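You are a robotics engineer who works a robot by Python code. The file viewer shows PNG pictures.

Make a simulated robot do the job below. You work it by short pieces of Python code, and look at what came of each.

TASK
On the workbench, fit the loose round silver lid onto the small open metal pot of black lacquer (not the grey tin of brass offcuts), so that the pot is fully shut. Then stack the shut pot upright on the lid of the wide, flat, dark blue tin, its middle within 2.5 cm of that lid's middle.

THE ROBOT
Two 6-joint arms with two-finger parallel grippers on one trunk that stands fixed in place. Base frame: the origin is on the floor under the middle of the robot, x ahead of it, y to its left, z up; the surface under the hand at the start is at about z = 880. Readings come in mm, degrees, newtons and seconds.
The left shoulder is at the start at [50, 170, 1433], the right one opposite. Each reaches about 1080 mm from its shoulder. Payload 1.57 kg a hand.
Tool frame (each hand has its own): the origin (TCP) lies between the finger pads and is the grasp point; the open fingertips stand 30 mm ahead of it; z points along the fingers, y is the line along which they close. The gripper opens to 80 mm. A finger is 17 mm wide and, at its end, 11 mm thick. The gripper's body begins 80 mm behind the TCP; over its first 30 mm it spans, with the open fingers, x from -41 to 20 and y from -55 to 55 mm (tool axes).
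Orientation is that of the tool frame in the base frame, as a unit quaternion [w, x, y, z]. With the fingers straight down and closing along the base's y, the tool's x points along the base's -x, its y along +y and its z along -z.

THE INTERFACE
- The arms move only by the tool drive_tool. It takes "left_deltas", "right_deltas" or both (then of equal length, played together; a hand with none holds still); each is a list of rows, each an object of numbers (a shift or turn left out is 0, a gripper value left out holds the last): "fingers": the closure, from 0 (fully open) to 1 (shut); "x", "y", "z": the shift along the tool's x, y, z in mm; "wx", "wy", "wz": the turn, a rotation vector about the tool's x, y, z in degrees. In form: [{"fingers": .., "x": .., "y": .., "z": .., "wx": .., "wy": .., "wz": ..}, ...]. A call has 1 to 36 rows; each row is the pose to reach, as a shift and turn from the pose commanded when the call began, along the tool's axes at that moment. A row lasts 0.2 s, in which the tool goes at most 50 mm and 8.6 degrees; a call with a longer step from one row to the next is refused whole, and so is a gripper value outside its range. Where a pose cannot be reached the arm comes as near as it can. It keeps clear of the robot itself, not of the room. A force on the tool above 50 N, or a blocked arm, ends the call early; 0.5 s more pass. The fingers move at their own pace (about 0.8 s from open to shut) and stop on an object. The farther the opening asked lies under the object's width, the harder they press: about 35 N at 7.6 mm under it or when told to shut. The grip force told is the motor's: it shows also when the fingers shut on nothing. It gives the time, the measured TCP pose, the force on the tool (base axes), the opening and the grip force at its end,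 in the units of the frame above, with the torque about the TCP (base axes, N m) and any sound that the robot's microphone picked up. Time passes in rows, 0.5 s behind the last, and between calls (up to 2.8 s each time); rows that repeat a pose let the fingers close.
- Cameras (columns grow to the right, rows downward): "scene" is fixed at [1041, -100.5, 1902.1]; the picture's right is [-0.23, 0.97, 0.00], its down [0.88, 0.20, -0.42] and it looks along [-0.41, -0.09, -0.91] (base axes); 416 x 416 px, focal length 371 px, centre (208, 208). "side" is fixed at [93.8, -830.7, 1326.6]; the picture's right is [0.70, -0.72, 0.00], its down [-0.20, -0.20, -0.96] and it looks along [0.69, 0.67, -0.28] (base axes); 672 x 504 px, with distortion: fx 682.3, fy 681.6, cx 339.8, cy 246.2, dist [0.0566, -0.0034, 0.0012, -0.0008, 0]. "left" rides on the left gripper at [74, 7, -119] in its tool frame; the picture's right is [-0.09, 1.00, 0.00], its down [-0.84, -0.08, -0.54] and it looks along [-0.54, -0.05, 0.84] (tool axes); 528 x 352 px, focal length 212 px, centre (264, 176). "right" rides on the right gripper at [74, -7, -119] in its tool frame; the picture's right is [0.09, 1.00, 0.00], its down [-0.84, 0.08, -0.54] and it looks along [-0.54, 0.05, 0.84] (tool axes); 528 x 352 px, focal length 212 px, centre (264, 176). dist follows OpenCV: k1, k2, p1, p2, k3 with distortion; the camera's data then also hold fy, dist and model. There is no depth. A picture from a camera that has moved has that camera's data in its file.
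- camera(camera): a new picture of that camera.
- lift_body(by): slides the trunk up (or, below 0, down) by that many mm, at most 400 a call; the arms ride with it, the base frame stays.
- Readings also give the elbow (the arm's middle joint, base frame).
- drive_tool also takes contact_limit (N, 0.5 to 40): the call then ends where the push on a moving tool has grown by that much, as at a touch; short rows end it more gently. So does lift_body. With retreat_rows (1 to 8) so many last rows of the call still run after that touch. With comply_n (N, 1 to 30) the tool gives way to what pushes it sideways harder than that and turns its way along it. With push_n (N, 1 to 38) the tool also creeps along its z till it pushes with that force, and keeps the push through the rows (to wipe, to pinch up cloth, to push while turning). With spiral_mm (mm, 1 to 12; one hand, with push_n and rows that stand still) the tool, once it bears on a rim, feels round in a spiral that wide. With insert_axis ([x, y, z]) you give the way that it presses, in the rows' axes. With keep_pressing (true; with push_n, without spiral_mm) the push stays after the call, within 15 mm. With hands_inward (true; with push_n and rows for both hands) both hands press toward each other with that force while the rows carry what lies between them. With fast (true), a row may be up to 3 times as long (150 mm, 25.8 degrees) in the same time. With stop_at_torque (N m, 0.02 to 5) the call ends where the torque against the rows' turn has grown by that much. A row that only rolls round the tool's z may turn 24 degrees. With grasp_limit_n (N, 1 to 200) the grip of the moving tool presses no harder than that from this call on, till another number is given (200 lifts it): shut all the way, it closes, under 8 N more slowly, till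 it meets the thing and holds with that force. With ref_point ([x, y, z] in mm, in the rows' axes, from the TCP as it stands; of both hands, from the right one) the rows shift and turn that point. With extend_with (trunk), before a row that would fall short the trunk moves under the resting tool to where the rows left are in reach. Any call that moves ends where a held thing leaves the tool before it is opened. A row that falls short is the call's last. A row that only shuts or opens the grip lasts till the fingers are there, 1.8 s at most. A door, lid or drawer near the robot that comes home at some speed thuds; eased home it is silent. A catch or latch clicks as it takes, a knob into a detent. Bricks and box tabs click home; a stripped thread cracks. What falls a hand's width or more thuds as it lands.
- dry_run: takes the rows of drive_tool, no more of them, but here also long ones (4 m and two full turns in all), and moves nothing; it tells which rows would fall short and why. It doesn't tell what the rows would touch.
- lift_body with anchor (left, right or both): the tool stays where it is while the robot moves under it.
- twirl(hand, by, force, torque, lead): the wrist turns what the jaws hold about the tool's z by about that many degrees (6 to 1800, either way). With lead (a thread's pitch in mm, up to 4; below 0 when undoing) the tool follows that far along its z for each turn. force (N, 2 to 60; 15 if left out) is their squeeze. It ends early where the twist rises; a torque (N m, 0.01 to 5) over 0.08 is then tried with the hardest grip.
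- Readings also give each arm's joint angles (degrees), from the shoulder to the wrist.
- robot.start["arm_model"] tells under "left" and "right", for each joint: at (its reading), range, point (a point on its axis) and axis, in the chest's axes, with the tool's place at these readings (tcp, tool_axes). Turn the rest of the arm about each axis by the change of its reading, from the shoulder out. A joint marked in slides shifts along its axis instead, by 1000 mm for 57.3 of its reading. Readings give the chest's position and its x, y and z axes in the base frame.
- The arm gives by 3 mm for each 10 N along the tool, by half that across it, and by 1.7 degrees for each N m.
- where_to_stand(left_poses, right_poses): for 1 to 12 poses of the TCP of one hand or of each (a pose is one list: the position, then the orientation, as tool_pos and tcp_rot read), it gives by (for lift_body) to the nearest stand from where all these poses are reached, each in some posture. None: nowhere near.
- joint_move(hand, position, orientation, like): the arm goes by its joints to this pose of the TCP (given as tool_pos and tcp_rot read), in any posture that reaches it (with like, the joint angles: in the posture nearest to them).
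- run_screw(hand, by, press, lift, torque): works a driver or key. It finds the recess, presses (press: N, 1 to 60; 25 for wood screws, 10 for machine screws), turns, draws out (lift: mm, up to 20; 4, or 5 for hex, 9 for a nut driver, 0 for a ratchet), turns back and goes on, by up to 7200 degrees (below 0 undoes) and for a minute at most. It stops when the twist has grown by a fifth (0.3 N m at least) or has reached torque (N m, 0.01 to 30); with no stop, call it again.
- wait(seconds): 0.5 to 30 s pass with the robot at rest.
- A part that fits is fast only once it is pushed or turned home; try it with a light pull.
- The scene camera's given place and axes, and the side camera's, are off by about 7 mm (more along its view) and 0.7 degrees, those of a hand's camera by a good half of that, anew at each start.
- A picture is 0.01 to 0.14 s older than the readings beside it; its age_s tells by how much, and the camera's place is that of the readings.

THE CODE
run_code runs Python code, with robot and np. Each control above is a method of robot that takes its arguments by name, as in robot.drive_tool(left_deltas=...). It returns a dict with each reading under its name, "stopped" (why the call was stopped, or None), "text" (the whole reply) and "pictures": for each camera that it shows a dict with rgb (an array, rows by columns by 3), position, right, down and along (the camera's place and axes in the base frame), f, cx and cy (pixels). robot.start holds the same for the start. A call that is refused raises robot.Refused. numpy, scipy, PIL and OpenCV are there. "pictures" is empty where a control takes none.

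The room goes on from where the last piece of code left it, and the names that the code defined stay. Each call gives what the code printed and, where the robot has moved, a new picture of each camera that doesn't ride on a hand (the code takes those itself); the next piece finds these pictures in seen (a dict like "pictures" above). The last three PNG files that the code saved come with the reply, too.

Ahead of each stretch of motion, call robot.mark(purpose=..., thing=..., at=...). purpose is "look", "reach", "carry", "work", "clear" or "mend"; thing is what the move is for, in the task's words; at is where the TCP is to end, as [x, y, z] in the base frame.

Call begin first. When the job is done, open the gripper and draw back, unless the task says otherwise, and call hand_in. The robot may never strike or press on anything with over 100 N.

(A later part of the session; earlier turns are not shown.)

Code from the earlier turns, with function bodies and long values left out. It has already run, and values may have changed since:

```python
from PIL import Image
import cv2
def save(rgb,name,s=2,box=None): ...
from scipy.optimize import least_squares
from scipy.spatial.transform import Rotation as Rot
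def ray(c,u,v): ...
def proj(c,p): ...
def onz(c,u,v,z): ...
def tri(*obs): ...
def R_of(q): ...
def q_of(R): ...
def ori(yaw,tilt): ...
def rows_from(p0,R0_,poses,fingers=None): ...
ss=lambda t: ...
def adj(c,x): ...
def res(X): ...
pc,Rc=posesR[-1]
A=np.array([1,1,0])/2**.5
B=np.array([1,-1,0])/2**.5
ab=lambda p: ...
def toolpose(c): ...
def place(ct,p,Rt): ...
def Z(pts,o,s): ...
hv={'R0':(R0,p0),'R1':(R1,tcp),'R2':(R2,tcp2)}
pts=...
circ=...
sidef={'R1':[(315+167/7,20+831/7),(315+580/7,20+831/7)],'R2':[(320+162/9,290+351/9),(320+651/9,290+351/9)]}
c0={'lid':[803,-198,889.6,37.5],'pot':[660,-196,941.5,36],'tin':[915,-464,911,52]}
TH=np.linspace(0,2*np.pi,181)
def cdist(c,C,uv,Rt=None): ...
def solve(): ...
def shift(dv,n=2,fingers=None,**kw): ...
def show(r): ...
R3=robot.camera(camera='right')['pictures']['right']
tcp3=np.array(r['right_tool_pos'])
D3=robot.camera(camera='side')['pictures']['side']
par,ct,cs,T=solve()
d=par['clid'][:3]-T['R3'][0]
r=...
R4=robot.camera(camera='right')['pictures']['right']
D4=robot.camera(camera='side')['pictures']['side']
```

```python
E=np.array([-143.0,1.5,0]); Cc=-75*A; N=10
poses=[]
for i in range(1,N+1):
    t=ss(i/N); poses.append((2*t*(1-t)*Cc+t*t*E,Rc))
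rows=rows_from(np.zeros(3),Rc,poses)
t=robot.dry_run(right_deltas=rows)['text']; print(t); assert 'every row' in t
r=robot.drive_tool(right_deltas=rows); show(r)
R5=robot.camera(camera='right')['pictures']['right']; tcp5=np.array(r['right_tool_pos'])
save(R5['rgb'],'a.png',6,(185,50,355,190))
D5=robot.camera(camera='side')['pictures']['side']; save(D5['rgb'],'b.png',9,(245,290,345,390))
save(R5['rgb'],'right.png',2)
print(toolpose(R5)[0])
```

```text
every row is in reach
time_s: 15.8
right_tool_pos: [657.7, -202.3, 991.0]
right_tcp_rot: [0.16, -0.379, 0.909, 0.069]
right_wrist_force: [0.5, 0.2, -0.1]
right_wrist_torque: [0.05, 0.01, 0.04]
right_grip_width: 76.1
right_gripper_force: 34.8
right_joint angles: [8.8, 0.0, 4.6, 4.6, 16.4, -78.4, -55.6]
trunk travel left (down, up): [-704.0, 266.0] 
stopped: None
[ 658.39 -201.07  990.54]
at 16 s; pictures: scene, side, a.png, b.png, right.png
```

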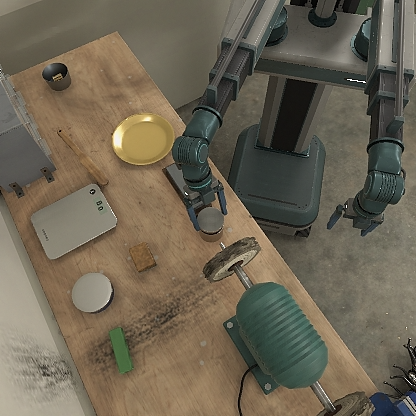

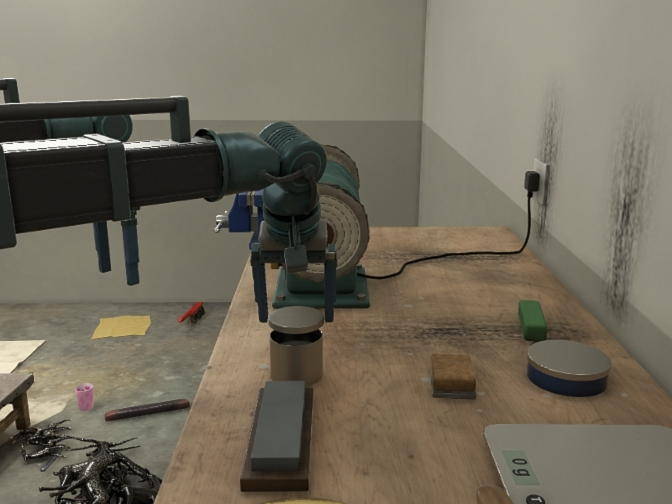

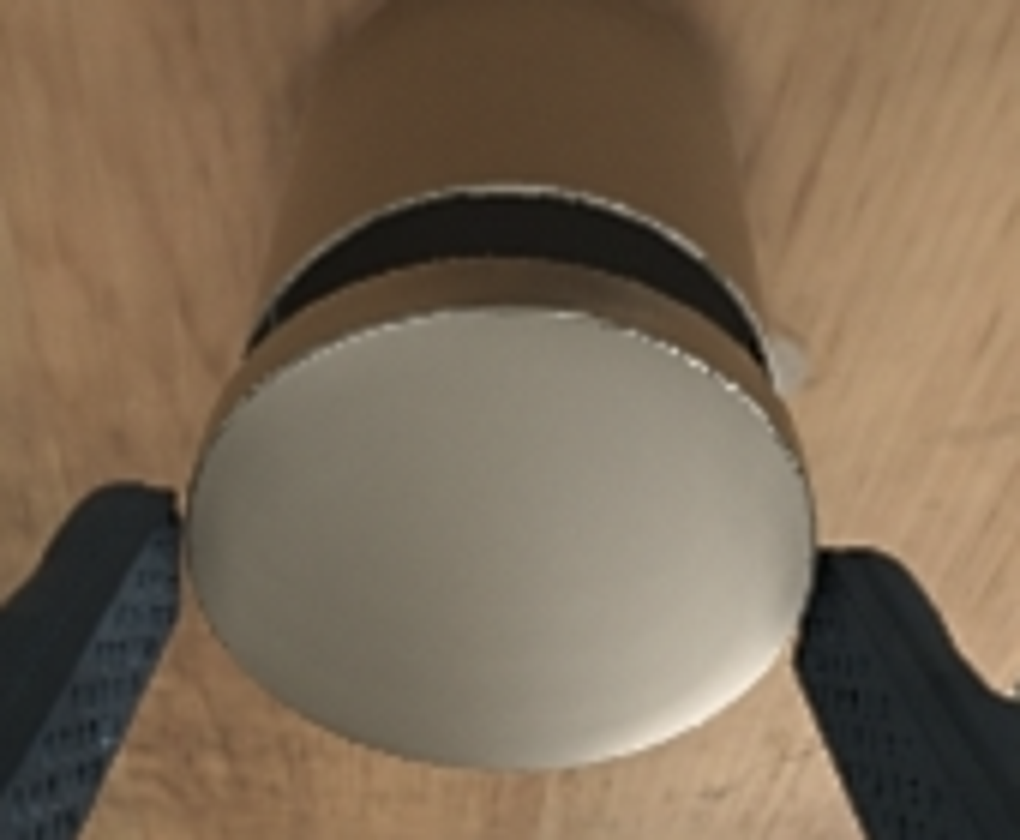

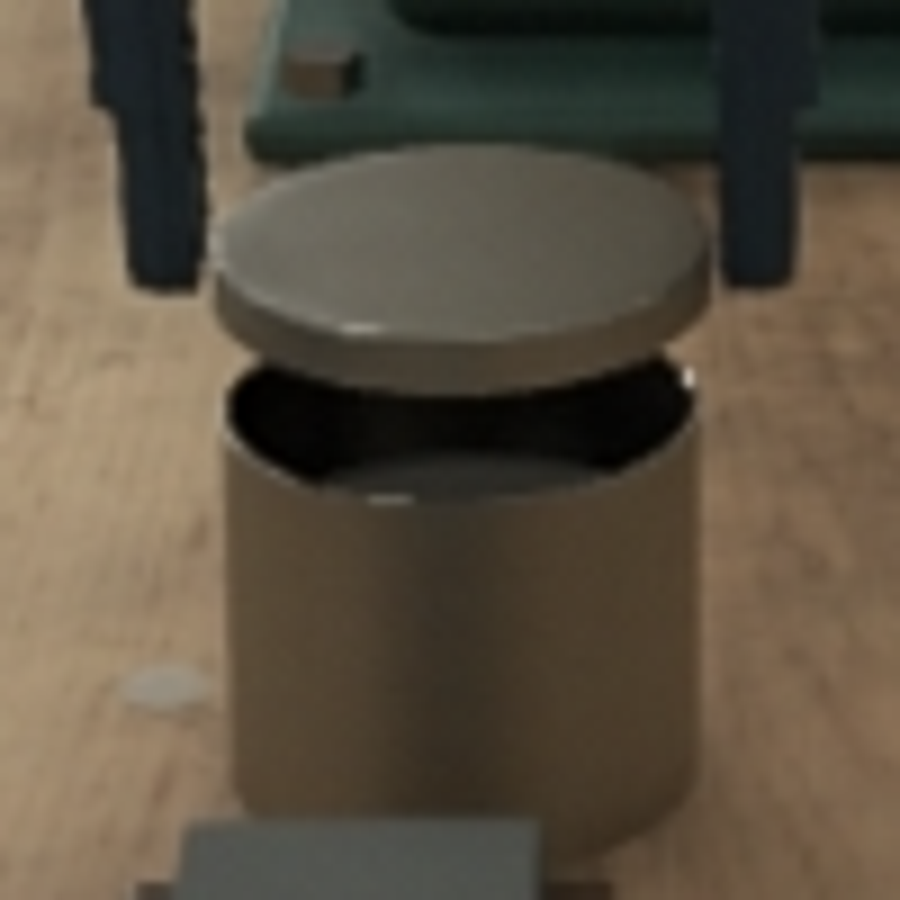

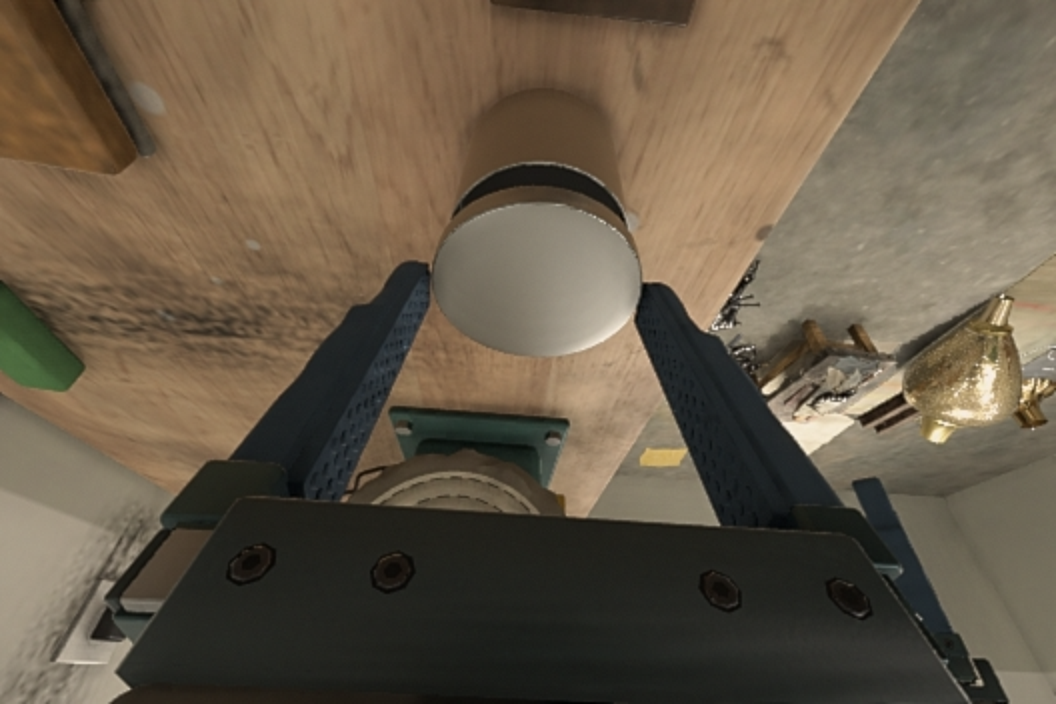

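```python
hv['R5']=(R5,tcp5)
circ['pot']['R5']=Z([(250,340),(290,283),(350,229),(420,195),(500,183),(580,191),(650,219),(710,265),(752,320),(772,370)],(185,50),6)
circ['pot']['D']=np.r_[Z([(222,412),(702,400),(462,505),(390,503),(300,483),(620,478)],(245,290),9),Z([(248,87)],(255,310),6)]
circ['held']=dict(R5=Z([(187,540),(200,475),(240,410),(330,346),(420,314),(500,306),(590,316),(690,360),(760,412),(802,475),(817,545),(800,615),(762,670),(680,730),(590,762),(510,771),(420,762),(340,737),(265,690),(205,612)],(185,50),6),
                  D=Z([(211,248),(712,238),(462,141),(462,343),(350,334),(260,303),(640,312)],(245,290),9))
c0['held']=[663,-196,966,37.3]
pts['boltL']['R5']=(553/2,440/2); pts['boltR']['R5']=(403/2,430/2); pts['knot']['R5']=(765/2,233/2); pts['spot2']['R5']=(253/2,245/2)
par,ct,cs,T=solve()
d=par['cpot'][:3]-par['cheld'][:3]; print('pot - lid: a,b,z',d@A,d@B,d[2]); print('lid in tool',T['R5'][1].inv().apply(par['cheld'][:3]-T['R5'][0]))
def overlay(rgb,c,Cs,box,s,name):
    im=np.array(Image.fromarray(np.array(rgb,np.uint8)).crop(box).resize(((box[2]-box[0])*s,(box[3]-box[1])*s),Image.BICUBIC))
    for C,col in Cs:
        q=(proj(c,np.stack([np.cos(TH),np.sin(TH),0*TH],1)[::3]*C[3]+C[:3])-box[:2])*s
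        for u,v in q: cv2.circle(im,(int(u),int(v)),1,col,-1)
    Image.fromarray(im).save(name)
Cs=[(par['cpot'],(255,0,0)),(par['cheld'],(0,255,0))]
overlay(R5['rgb'],cs['R5'],Cs,(205,70,335,190),8,'a.png')
overlay(D5['rgb'],cs['D'],Cs,(255,295,335,365),12,'b.png')
overlay(seen['scene']['rgb'],cs['S'],Cs,(188,198,232,246),20,'c.png')
```

```text
S [ 8.89 -0.08  1.69 -0.69 -0.08  0.44] +- [5.11 3.76 3.07 0.23 0.28 0.2 ]
D [-2.31 -2.59 -1.9  -0.26  0.19 -0.07] +- [2.53 2.6  2.63 0.15 0.13 0.17]
M [-7.81 -1.13  3.71  0.28  0.29  0.12] +- [0.49 0.4  1.02 0.11 0.12 0.13]
g [40.92 29.91  8.2 ] +- [0.23 0.69 0.19]
zt [880.11] +- [1.04]
vR0 [-0.19  0.01 -0.55 -0.07  0.    0.06] +- [0.6  0.61 0.63 0.11 0.11 0.11]
vR1 [-0.72 -0.08 -0.21 -0.    0.01  0.02] +- [0.59 0.54 0.55 0.1  0.1  0.11]
vR2 [-0.09 -0.75 -0.44  0.04 -0.   -0.03] +- [0.44 0.47 0.45 0.11 0.1  0.1 ]
vR3 [-1.59 -0.86 -0.68 -0.    0.02 -0.  ] +- [0.47 0.5  0.5  0.12 0.12 0.12]
vR5 [ 0.16 -0.57  0.63 -0.01  0.05 -0.03] +- [0.49 0.48 0.52 0.11 0.11 0.1 ]
clid [ 806.26 -197.39  887.76   37.37] +- [0.68 0.72 1.03 0.17]
cpot [ 663.49 -196.04  939.79   35.78] +- [0.62 0.66 0.99 0.18]
ctin [ 918.32 -463.94  910.81   53.36] +- [1.59 1.03 1.37 0.37]
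cheld [ 663.63 -196.33  966.55   37.49] +- [0.79 0.87 1.1  0.29]
{'priorS': 1.8, 'M': 2.2, 'vR2': 1.5, 'vR3': 1.8, 'lidR2': 1.6, 'potR5': 1.8, 'tinR0': 3.7, 'blidR2': 1.6}
pot - lid: a,b,z 0.1098996260551503 -0.30271913781928417 -26.762821443736925
lid in tool [ 1.45  0.12 25.64]
at 16 s; pictures: a.png, b.png, c.png
```

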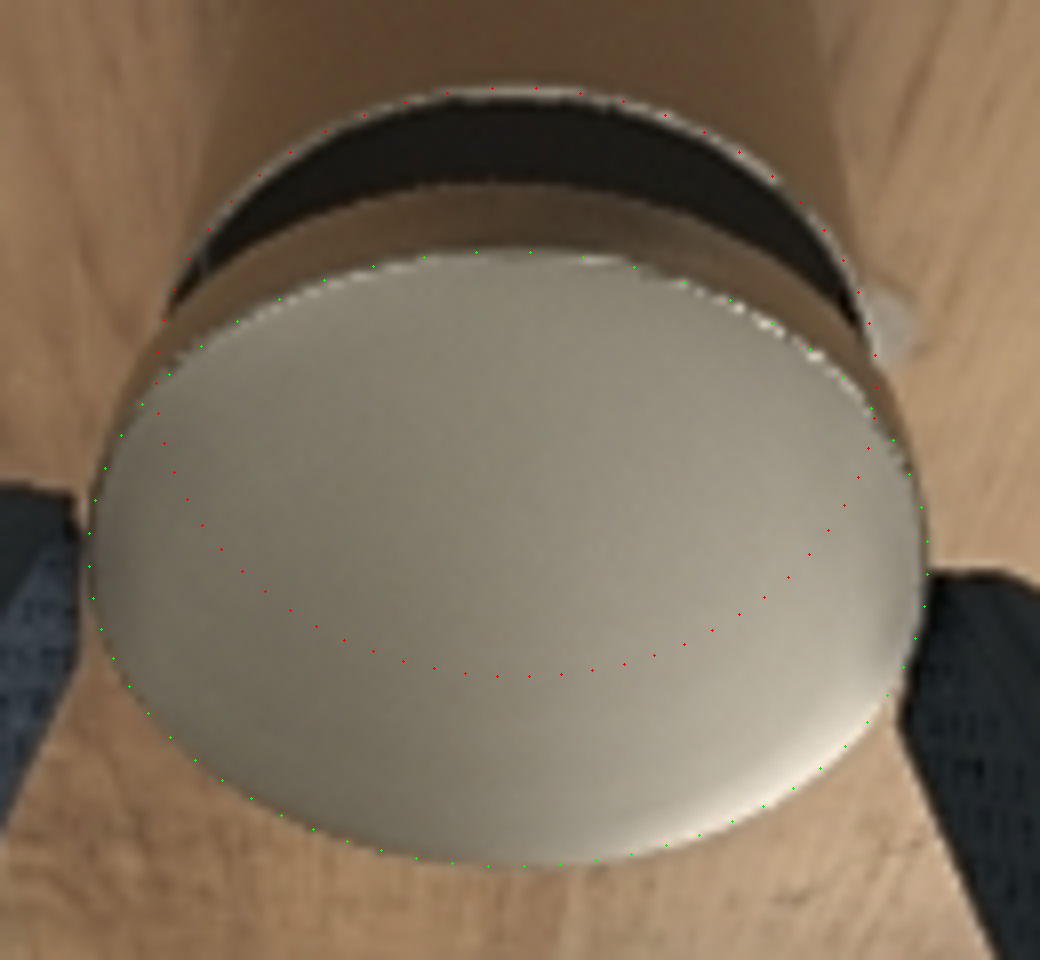

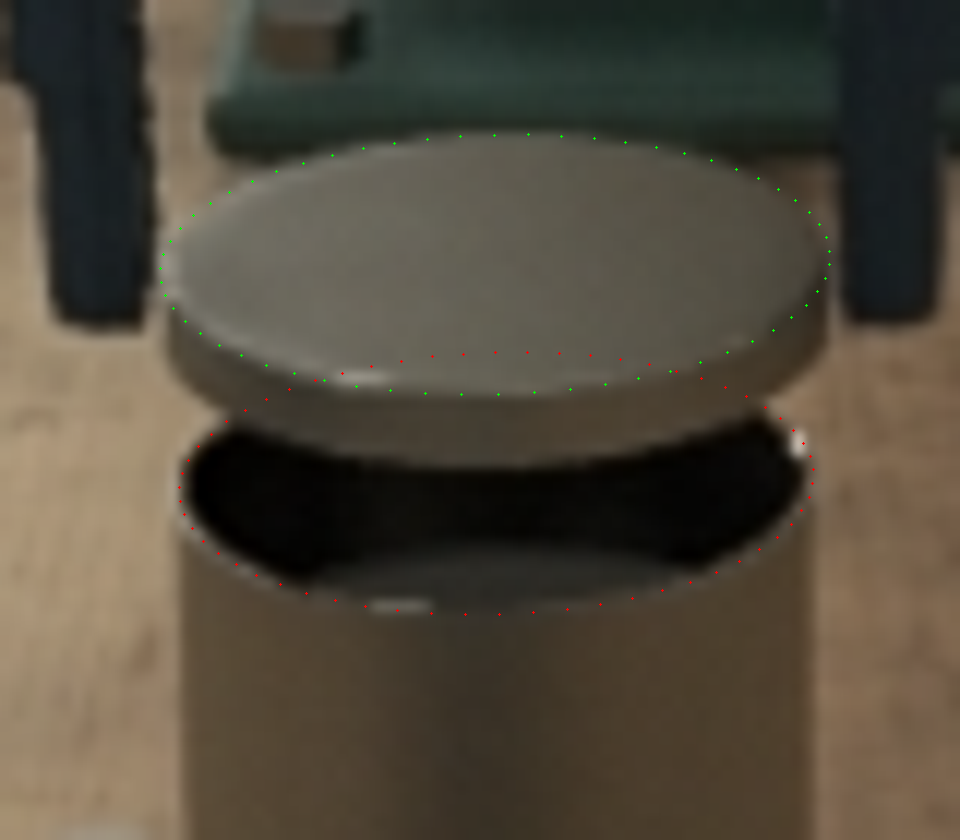

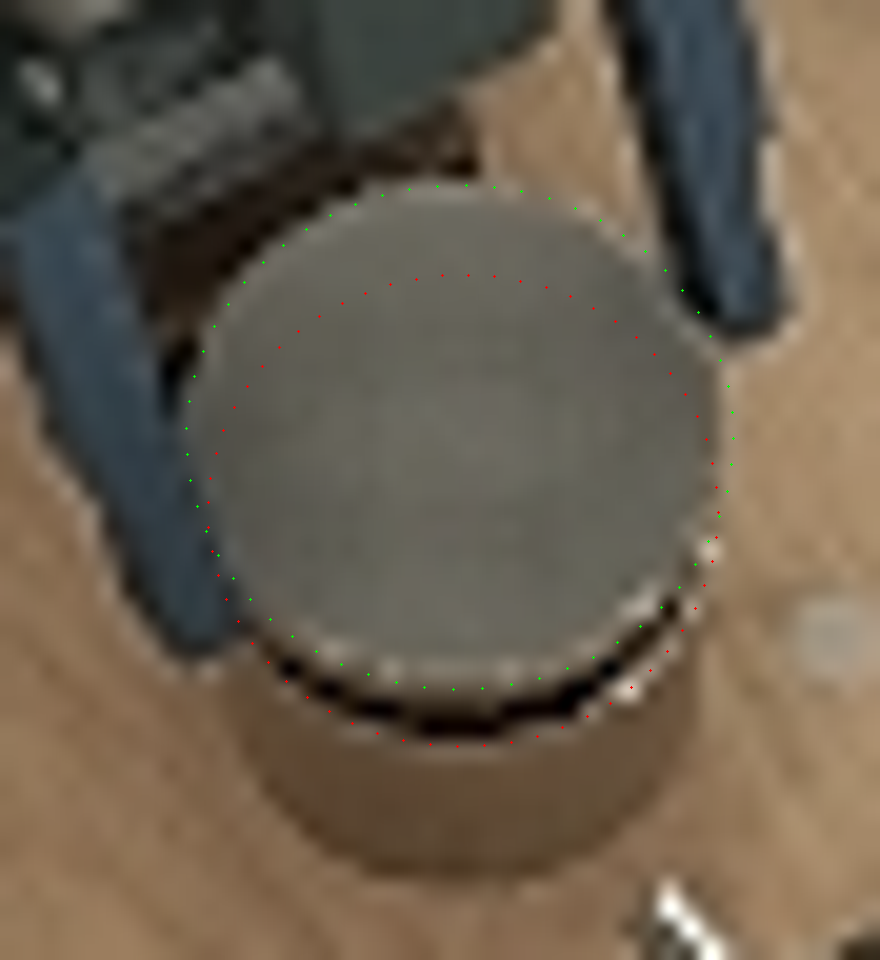

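```python
def snap(tag=None):
    Rr=robot.camera(camera='right')['pictures']['right']; Dd=robot.camera(camera='side')['pictures']['side']
    save(Rr['rgb'],'a.png',6,(185,50,355,190)); save(Dd['rgb'],'b.png',9,(245,290,345,390)); print('tcp by cam',toolpose(Rr)[0]); return Rr,Dd
robot.mark(purpose='carry',thing='loose round silver lid',at=[658.5,-201.6,965])
r=robot.lift_body(by=-26,contact_limit=6); show(r)
R6,D6=snap()
```

```text
time_s: 18.0
right_tool_pos: [659.7, -202.4, 967.2]
right_tcp_rot: [0.16, -0.378, 0.909, 0.067]
right_wrist_force: [-0.4, -0.5, 0.0]
right_wrist_torque: [-0.03, 0.0, 0.03]
right_grip_width: 76.1
right_gripper_force: 35.2
right_joint angles: [8.7, 0.0, 4.6, 4.6, 16.4, -78.5, -55.6]
trunk travel left (down, up): [-680.0, 290.0]
stopped: the force on the tool changed by as much as was asked; the commanded pose is now the measured one 
stopped: the force on the tool changed by as much as was asked; the commanded pose is now the measured one
tcp by cam [ 657.96 -202.7   967.99]
at 18 s; pictures: scene, side, a.png, b.png
```

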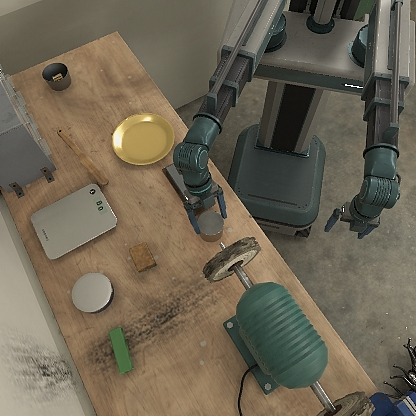

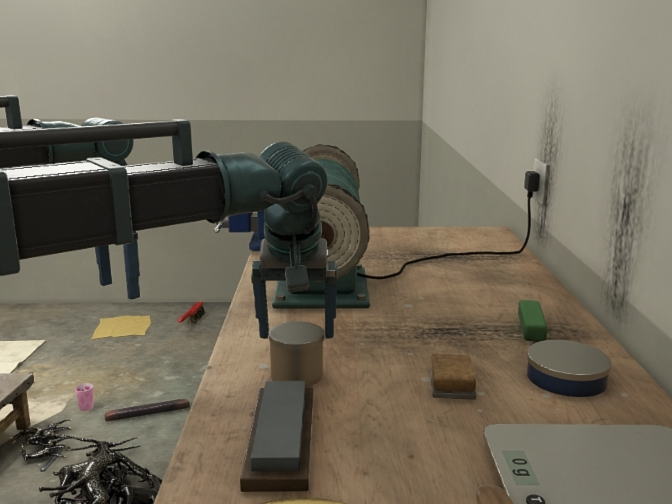

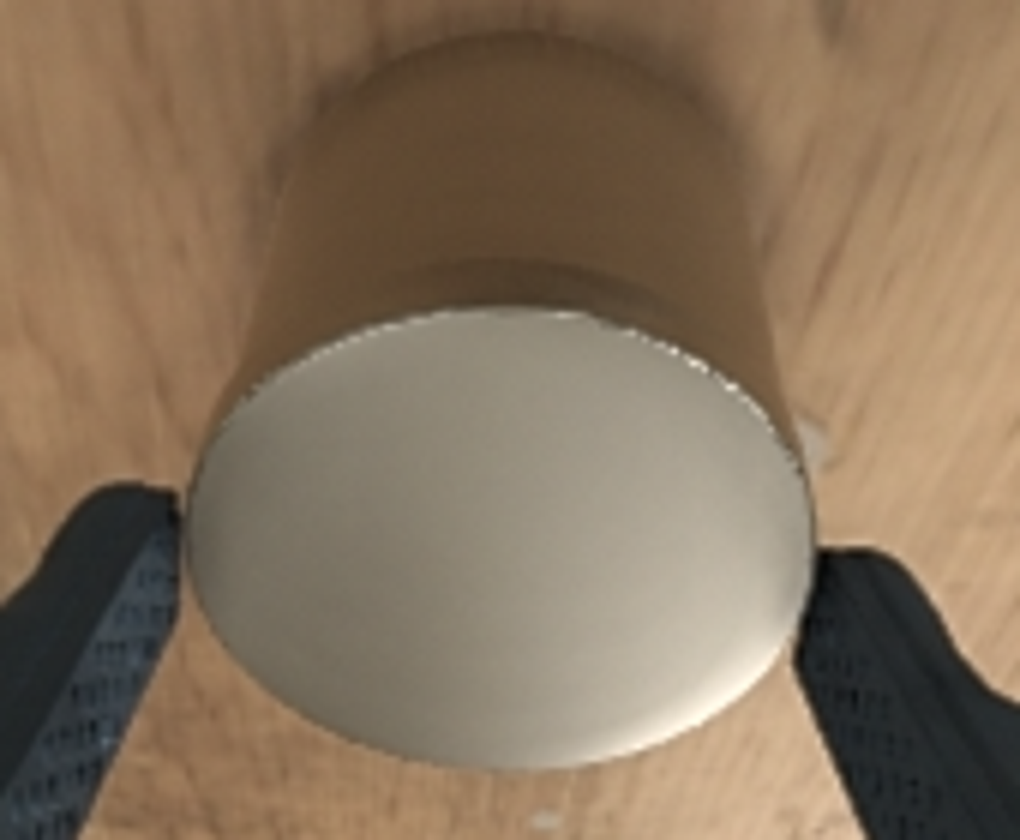

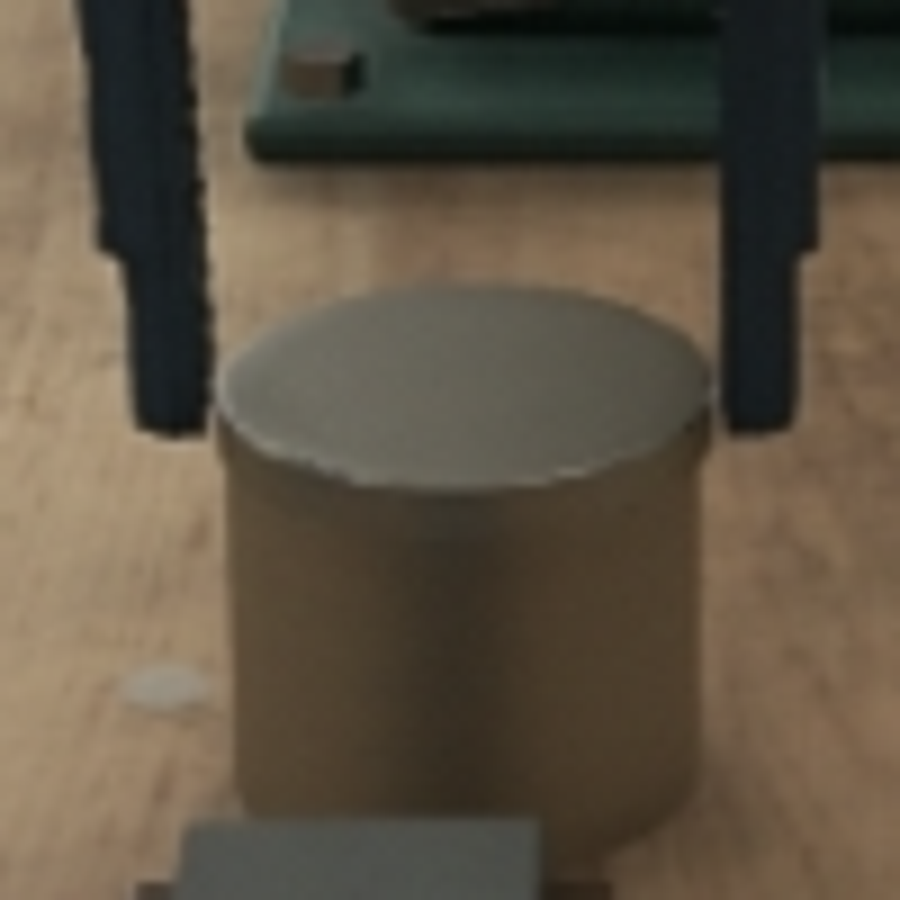

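```python
robot.mark(purpose='work',thing='silver lid on the pot of black lacquer',at=[658.5,-202,964])
r=robot.lift_body(by=-10,contact_limit=35); show(r)
R7,D7=snap()
```

```text
time_s: 19.1
right_tool_pos: [657.7, -202.9, 959.1]
right_tcp_rot: [0.162, -0.378, 0.909, 0.069]
right_wrist_force: [-0.1, -0.2, 17.5]
right_wrist_torque: [0.12, -0.09, 0.0]
right_grip_width: 76.7
right_gripper_force: 34.8
right_joint angles: [8.9, 0.0, 4.6, 4.6, 16.7, -78.3, -55.8]
trunk travel left (down, up): [-670.0, 300.0]
heard: snap 
stopped: None
tcp by cam [ 658.46 -200.86  959.73]
at 19 s; pictures: scene, side, a.png, b.png
```

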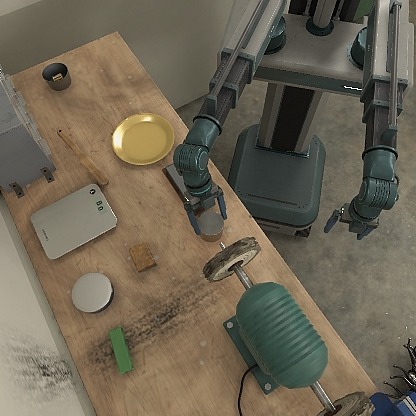

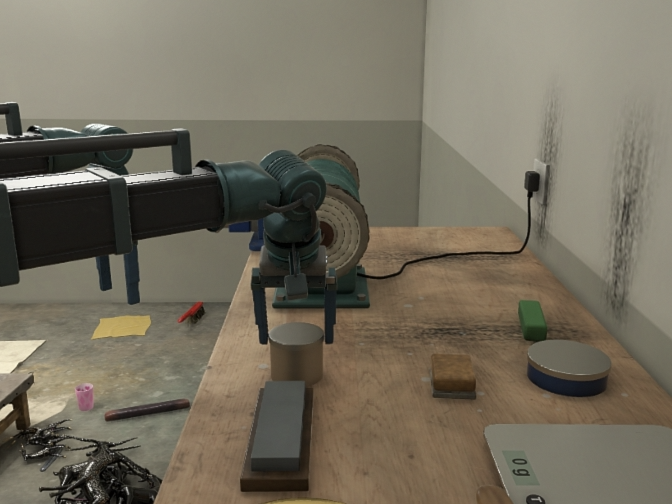

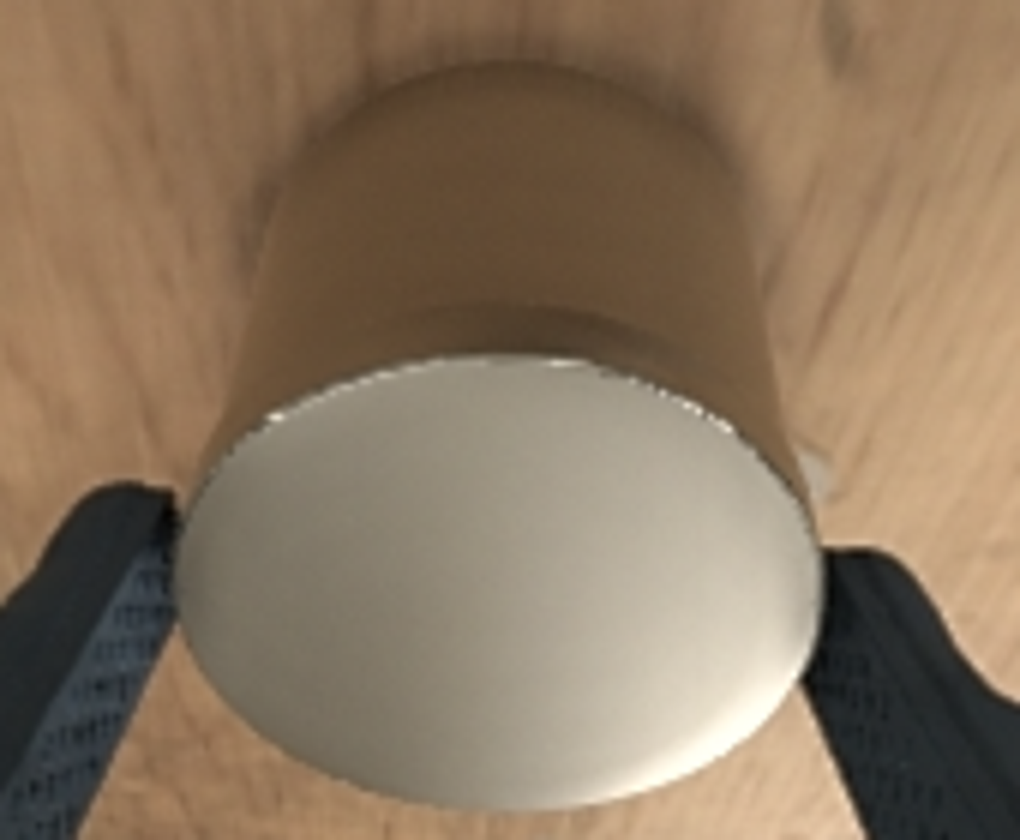

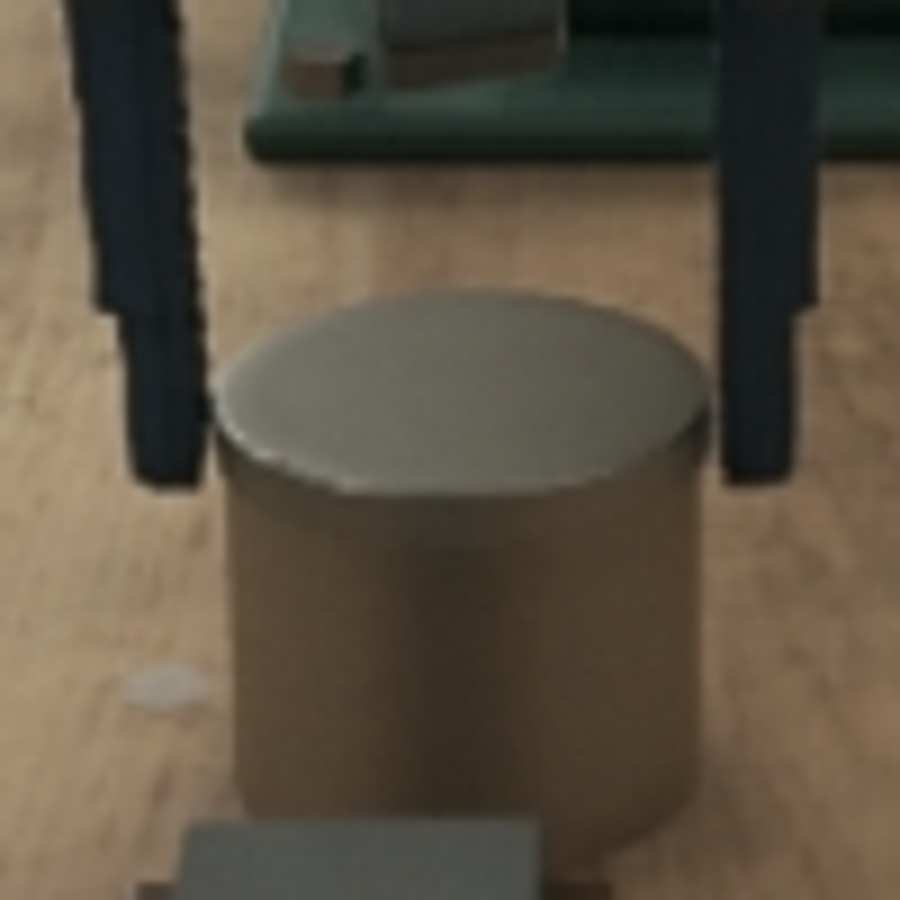

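```python
def handcam(c,t):
    p,Rt=toolpose(c); return place(ct,(p+np.array(t))/2,Rt)
c7=handcam(R7,r['right_tool_pos'])
uvD=Z([(213,398),(708,390),(462,289),(462,496),(345,487),(265,460),(640,465)],(245,290),9)
uvR=Z([(174,590),(190,520),(240,445),(330,390),(420,362),(500,354),(600,366),(700,407),(770,465),(812,535),(824,595),(805,665),(760,725),(680,777),(590,803),(510,810),(420,801),(330,776),(250,727),(195,660)],(185,50),6)
f=lambda x:np.r_[cdist(cs['D'],np.r_[x[:3],37.45],uvD,Rot.from_rotvec(np.radians([x[3],x[4],0]))),cdist(c7,np.r_[x[:3],37.45],uvR,Rot.from_rotvec(np.radians([x[3],x[4],0])))]
s=least_squares(f,[663,-196,941,0,0]); print(s.x,np.abs(s.fun).max(),'rim',par['cpot'])
robot.mark(purpose='work',thing='silver lid on the pot (light pull)',at=[658.5,-202,967])
r=robot.lift_body(by=10,contact_limit=30); show(r)
R8,D8=snap()
save(np.hstack([D7['rgb'][310:395,255:335],D8['rgb'][310:395,255:335]]),'c.png',8)
```

```text
[ 663.38 -196.41  942.27    0.16   -0.23] 0.45453318348688154 rim [ 663.49 -196.04  939.79   35.78]
time_s: 20.2
right_tool_pos: [659.1, -202.0, 966.3]
right_tcp_rot: [0.159, -0.379, 0.909, 0.067]
right_wrist_force: [-0.1, 0.0, -1.9]
right_wrist_torque: [-0.01, 0.02, 0.0]
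right_grip_width: 76.6
right_gripper_force: 34.7
right_joint angles: [8.7, 0.0, 4.6, 4.6, 16.3, -78.5, -55.6]
trunk travel left (down, up): [-680.0, 290.0] 
stopped: None
tcp by cam [ 660.06 -202.22  966.97]
at 20 s; pictures: scene, side, a.png, b.png, c.png
```

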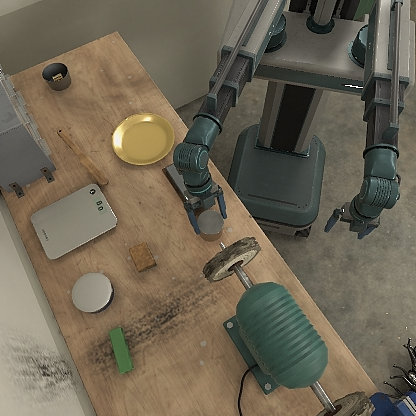

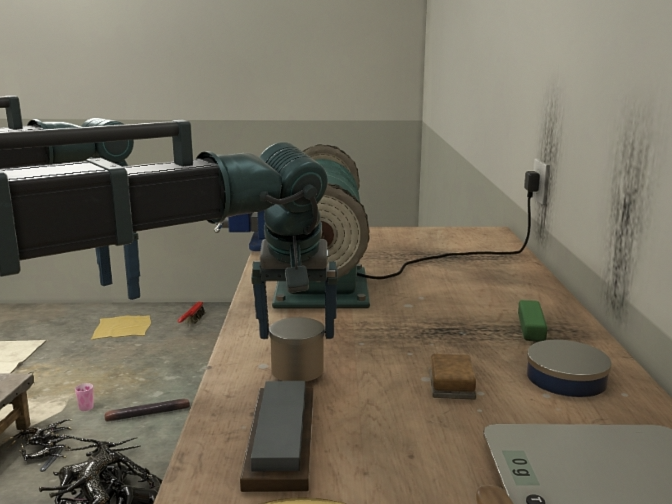

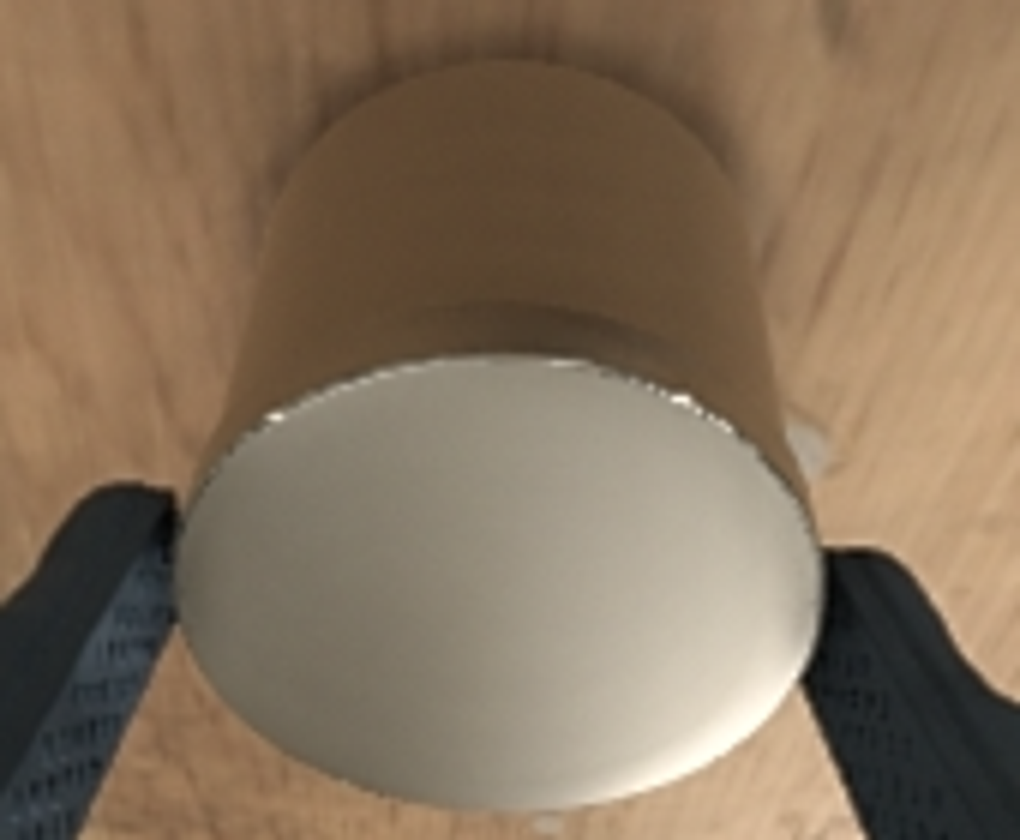

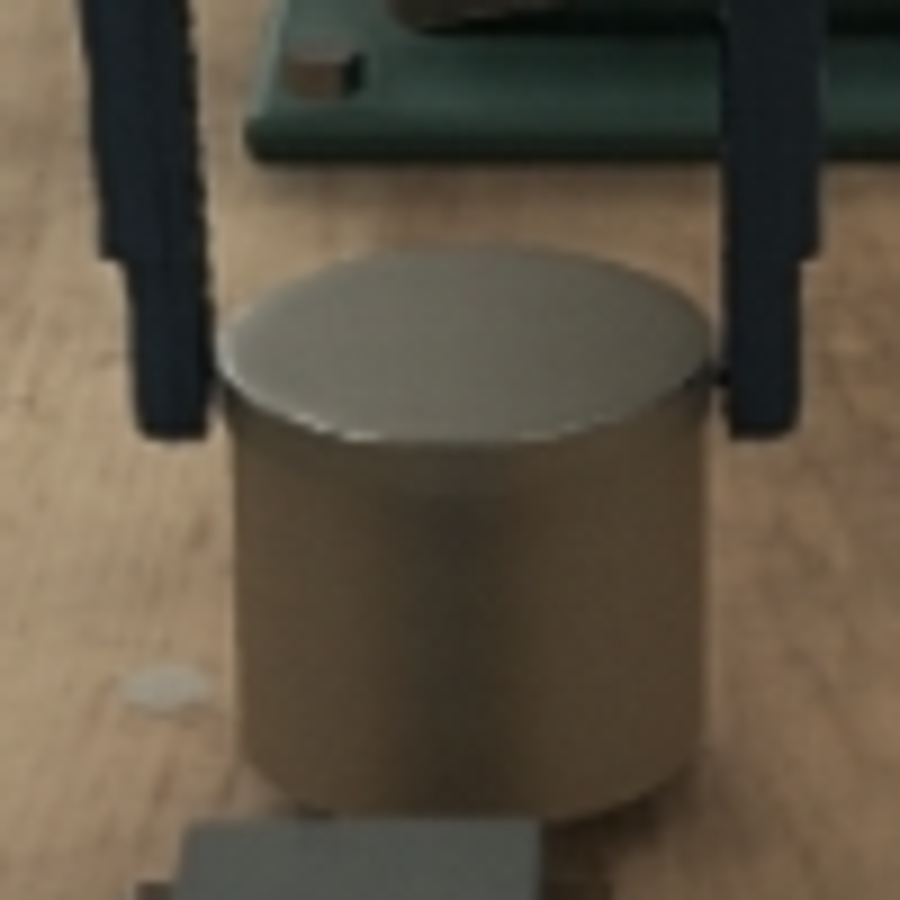

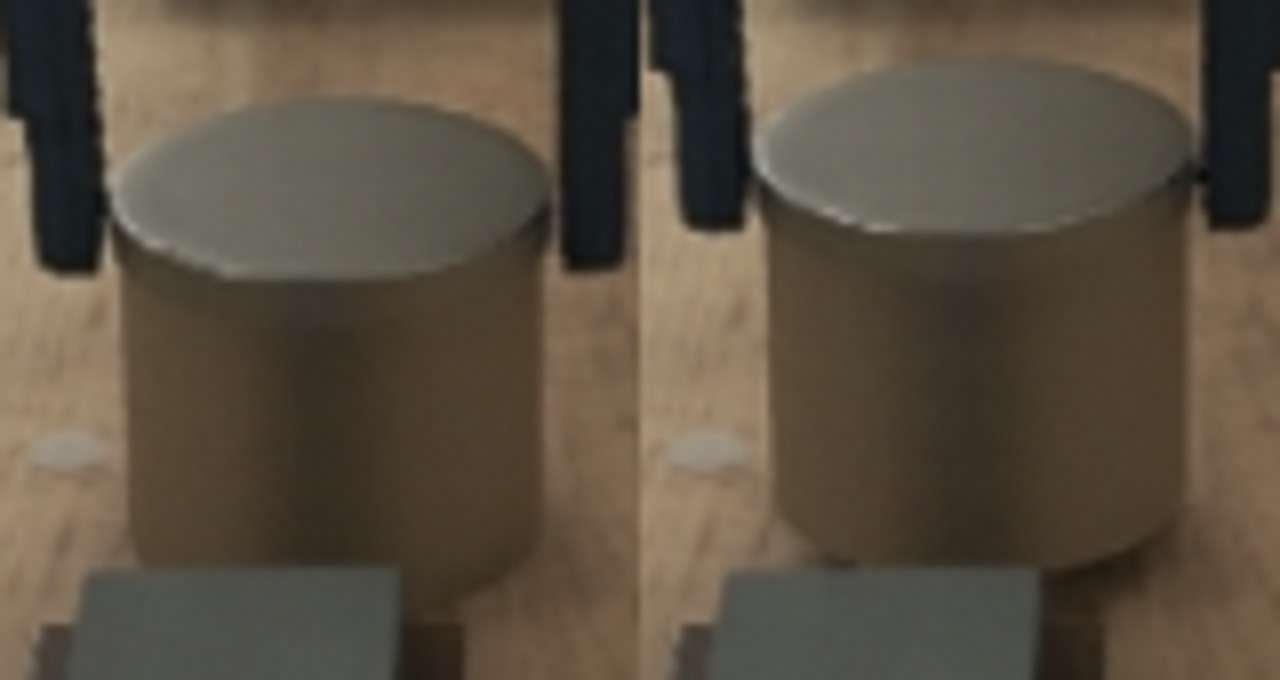

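```python
print('block top corner',tri((cs['S'],387/3,744/3),(cs['D'],475,366)),tri((cs['S'],436/3,727/3),(cs['D'],434,366)))
tin=par['ctin'][:3]; yaw1=20
here=(np.array(r['right_tool_pos'])+toolpose(R8)[0])/2
goal=np.r_[tin[:2]-6.5*np.array([np.cos(np.radians(yaw1)),np.sin(np.radians(yaw1))]),here[2]]
N=15
poses=[((goal-here)*ss(i/N),ori(45+(yaw1-45)*ss(i/N),20)) for i in range(1,N+1)]
rows=rows_from(np.zeros(3),Rc,poses)
t=robot.dry_run(right_deltas=rows)['text']; print(t,goal); assert 'every row' in t
robot.mark(purpose='carry',thing='shut pot of black lacquer',at=[float(goal[0]),float(goal[1]),990])
r=robot.lift_body(by=62); show(r)
assert r['stopped'] is None and r['right_grip_width']>74 and 'heard' not in r['text']
r=robot.drive_tool(right_deltas=rows); show(r); Rc=ori(yaw1,20)
R9=robot.camera(camera='right')['pictures']['right']; D9=robot.camera(camera='side')['pictures']['side']
save(R9['rgb'],'a.png',5,(165,20,375,200)); save(D9['rgb'],'b.png',6,(500,270,640,410))
```

```text
block top corner (array([ 781.64, -403.55,  923.96]), [0.8, 0.8]) (array([ 752.81, -363.43,  920.01]), [1.6, 1.6])
every row is in reach [ 912.22 -466.17  966.64]
time_s: 21.6
right_tool_pos: [660.3, -200.6, 1030.2]
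right_tcp_rot: [0.159, -0.379, 0.909, 0.067]
right_wrist_force: [-0.7, -0.4, -1.8]
right_wrist_torque: [-0.02, 0.02, 0.01]
right_grip_width: 76.6
right_gripper_force: 35.6
right_joint angles: [8.7, 0.0, 4.6, 4.6, 16.3, -78.4, -55.6]
trunk travel left (down, up): [-742.0, 228.0] 
stopped: None
time_s: 25.1
right_tool_pos: [914.7, -466.2, 1027.9]
right_tcp_rot: [0.17, -0.173, 0.97, 0.032]
right_wrist_force: [0.1, -0.5, -2.0]
right_wrist_torque: [-0.02, 0.03, 0.03]
right_grip_width: 76.6
right_gripper_force: 35.2
right_joint angles: [22.1, 0.0, 13.0, 13.0, 13.8, -75.4, -44.2]
trunk travel left (down, up): [-742.0, 228.0] 
stopped: None
at 25 s; pictures: scene, side, a.png, b.png
```

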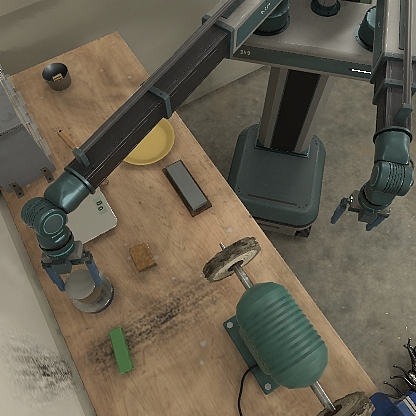

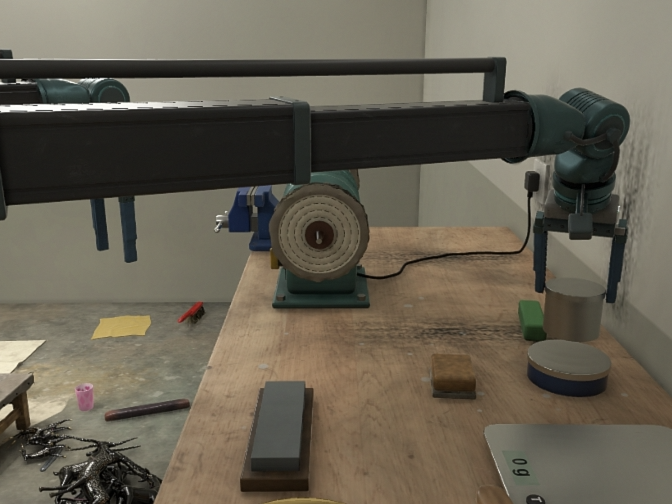

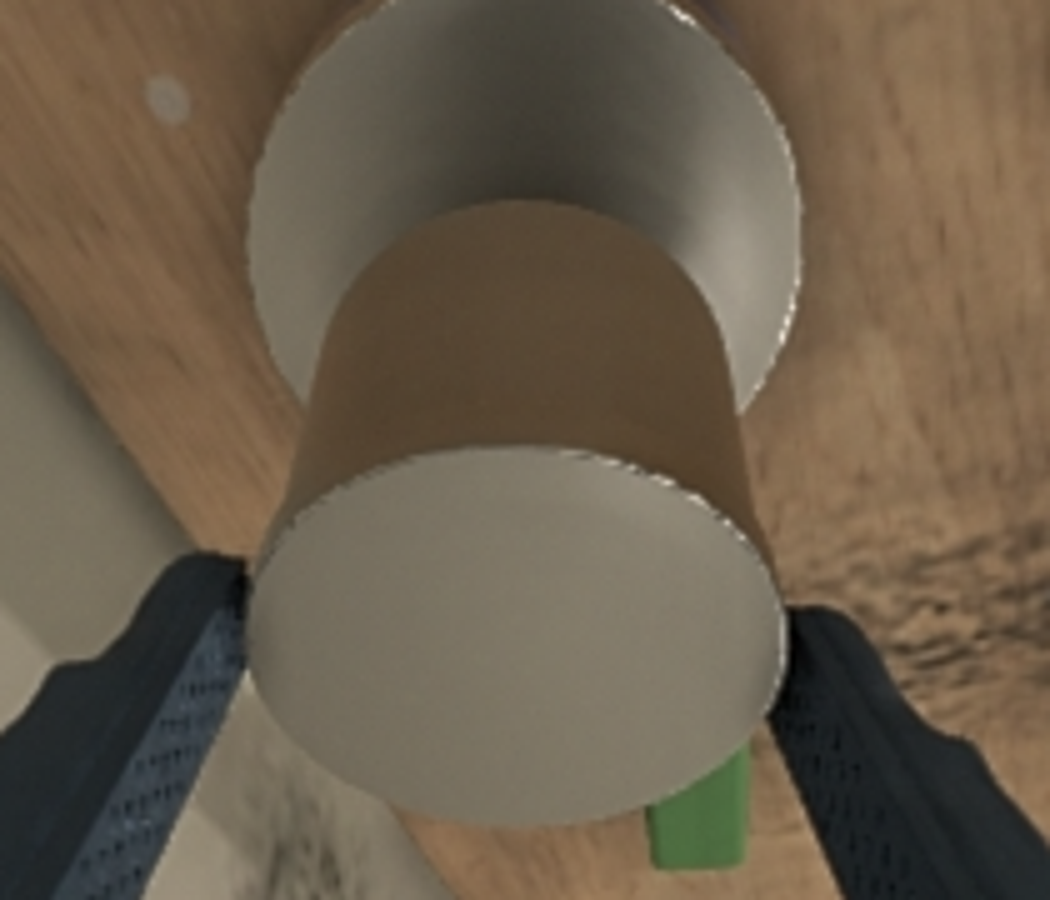

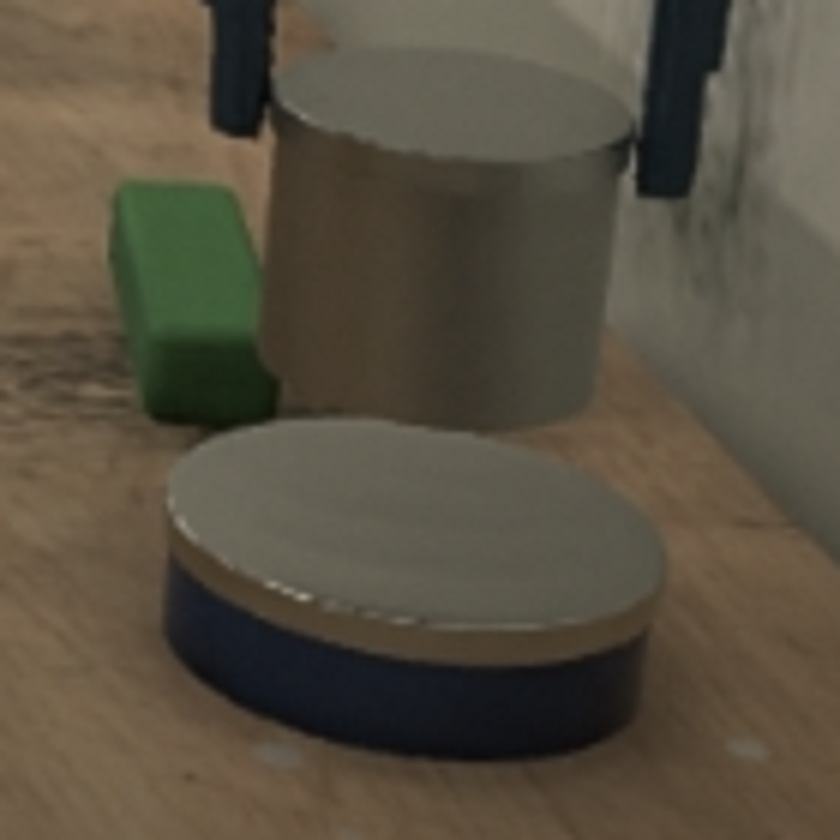

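```python
c9=handcam(R9,r['right_tool_pos'])
def fitc(obs,x0):
    s=least_squares(lambda x:np.concatenate([cdist(c,x,uv) for c,uv in obs]),x0); return s.x,round(float(np.abs(s.fun).max()),2)
tinR=Z([(385,3),(300,85),(258,165),(246,245),(265,345),(300,415),(680,6),(765,105),(802,220),(790,320),(750,405)],(165,20),5)
tinD=Z([(167,500),(665,565),(340,419),(490,630),(280,590),(560,463)],(500,270),6)
Ct,e1=fitc([(c9,tinR),(cs['D'],tinD)],par['ctin'])
Cp,e2=fitc([(c9,uvR),(cs['D'],Z([(272,87),(635,124),(410,47),(510,163)],(500,270),6))],[918,-464,1010,37.4])
print(Ct,e1,Cp,e2,'offset',(Cp-Ct)[:2],'gap',Cp[2]-62.2-Ct[2])
if np.linalg.norm((Cp-Ct)[:2])<7:
    r=robot.lift_body(by=-float(Cp[2]-62.2-Ct[2]+3),contact_limit=4); show(r)
    R10=robot.camera(camera='right')['pictures']['right']; D10=robot.camera(camera='side')['pictures']['side']
    save(R10['rgb'],'a.png',5,(165,20,375,200)); save(D10['rgb'],'b.png',6,(500,270,640,410))
```

```text
[ 919.15 -464.17  910.88   53.98] 1.15 [ 921.6  -462.42 1010.11   37.79] 0.69 offset [2.45 1.75] gap 37.027865074607234
time_s: 28.0
right_tool_pos: [912.8, -465.1, 992.0]
right_tcp_rot: [0.17, -0.174, 0.969, 0.031]
right_wrist_force: [-0.5, 0.5, -1.8]
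right_wrist_torque: [-0.01, 0.03, 0.03]
right_grip_width: 76.6
right_gripper_force: 35.4
right_joint angles: [22.1, 0.0, 13.0, 13.0, 13.8, -75.4, -44.2]
trunk travel left (down, up): [-706.0, 264.0]
stopped: the force on the tool changed by as much as was asked; the commanded pose is now the measured one 
stopped: the force on the tool changed by as much as was asked; the commanded pose is now the measured one
at 28 s; pictures: scene, side, a.png, b.png
```

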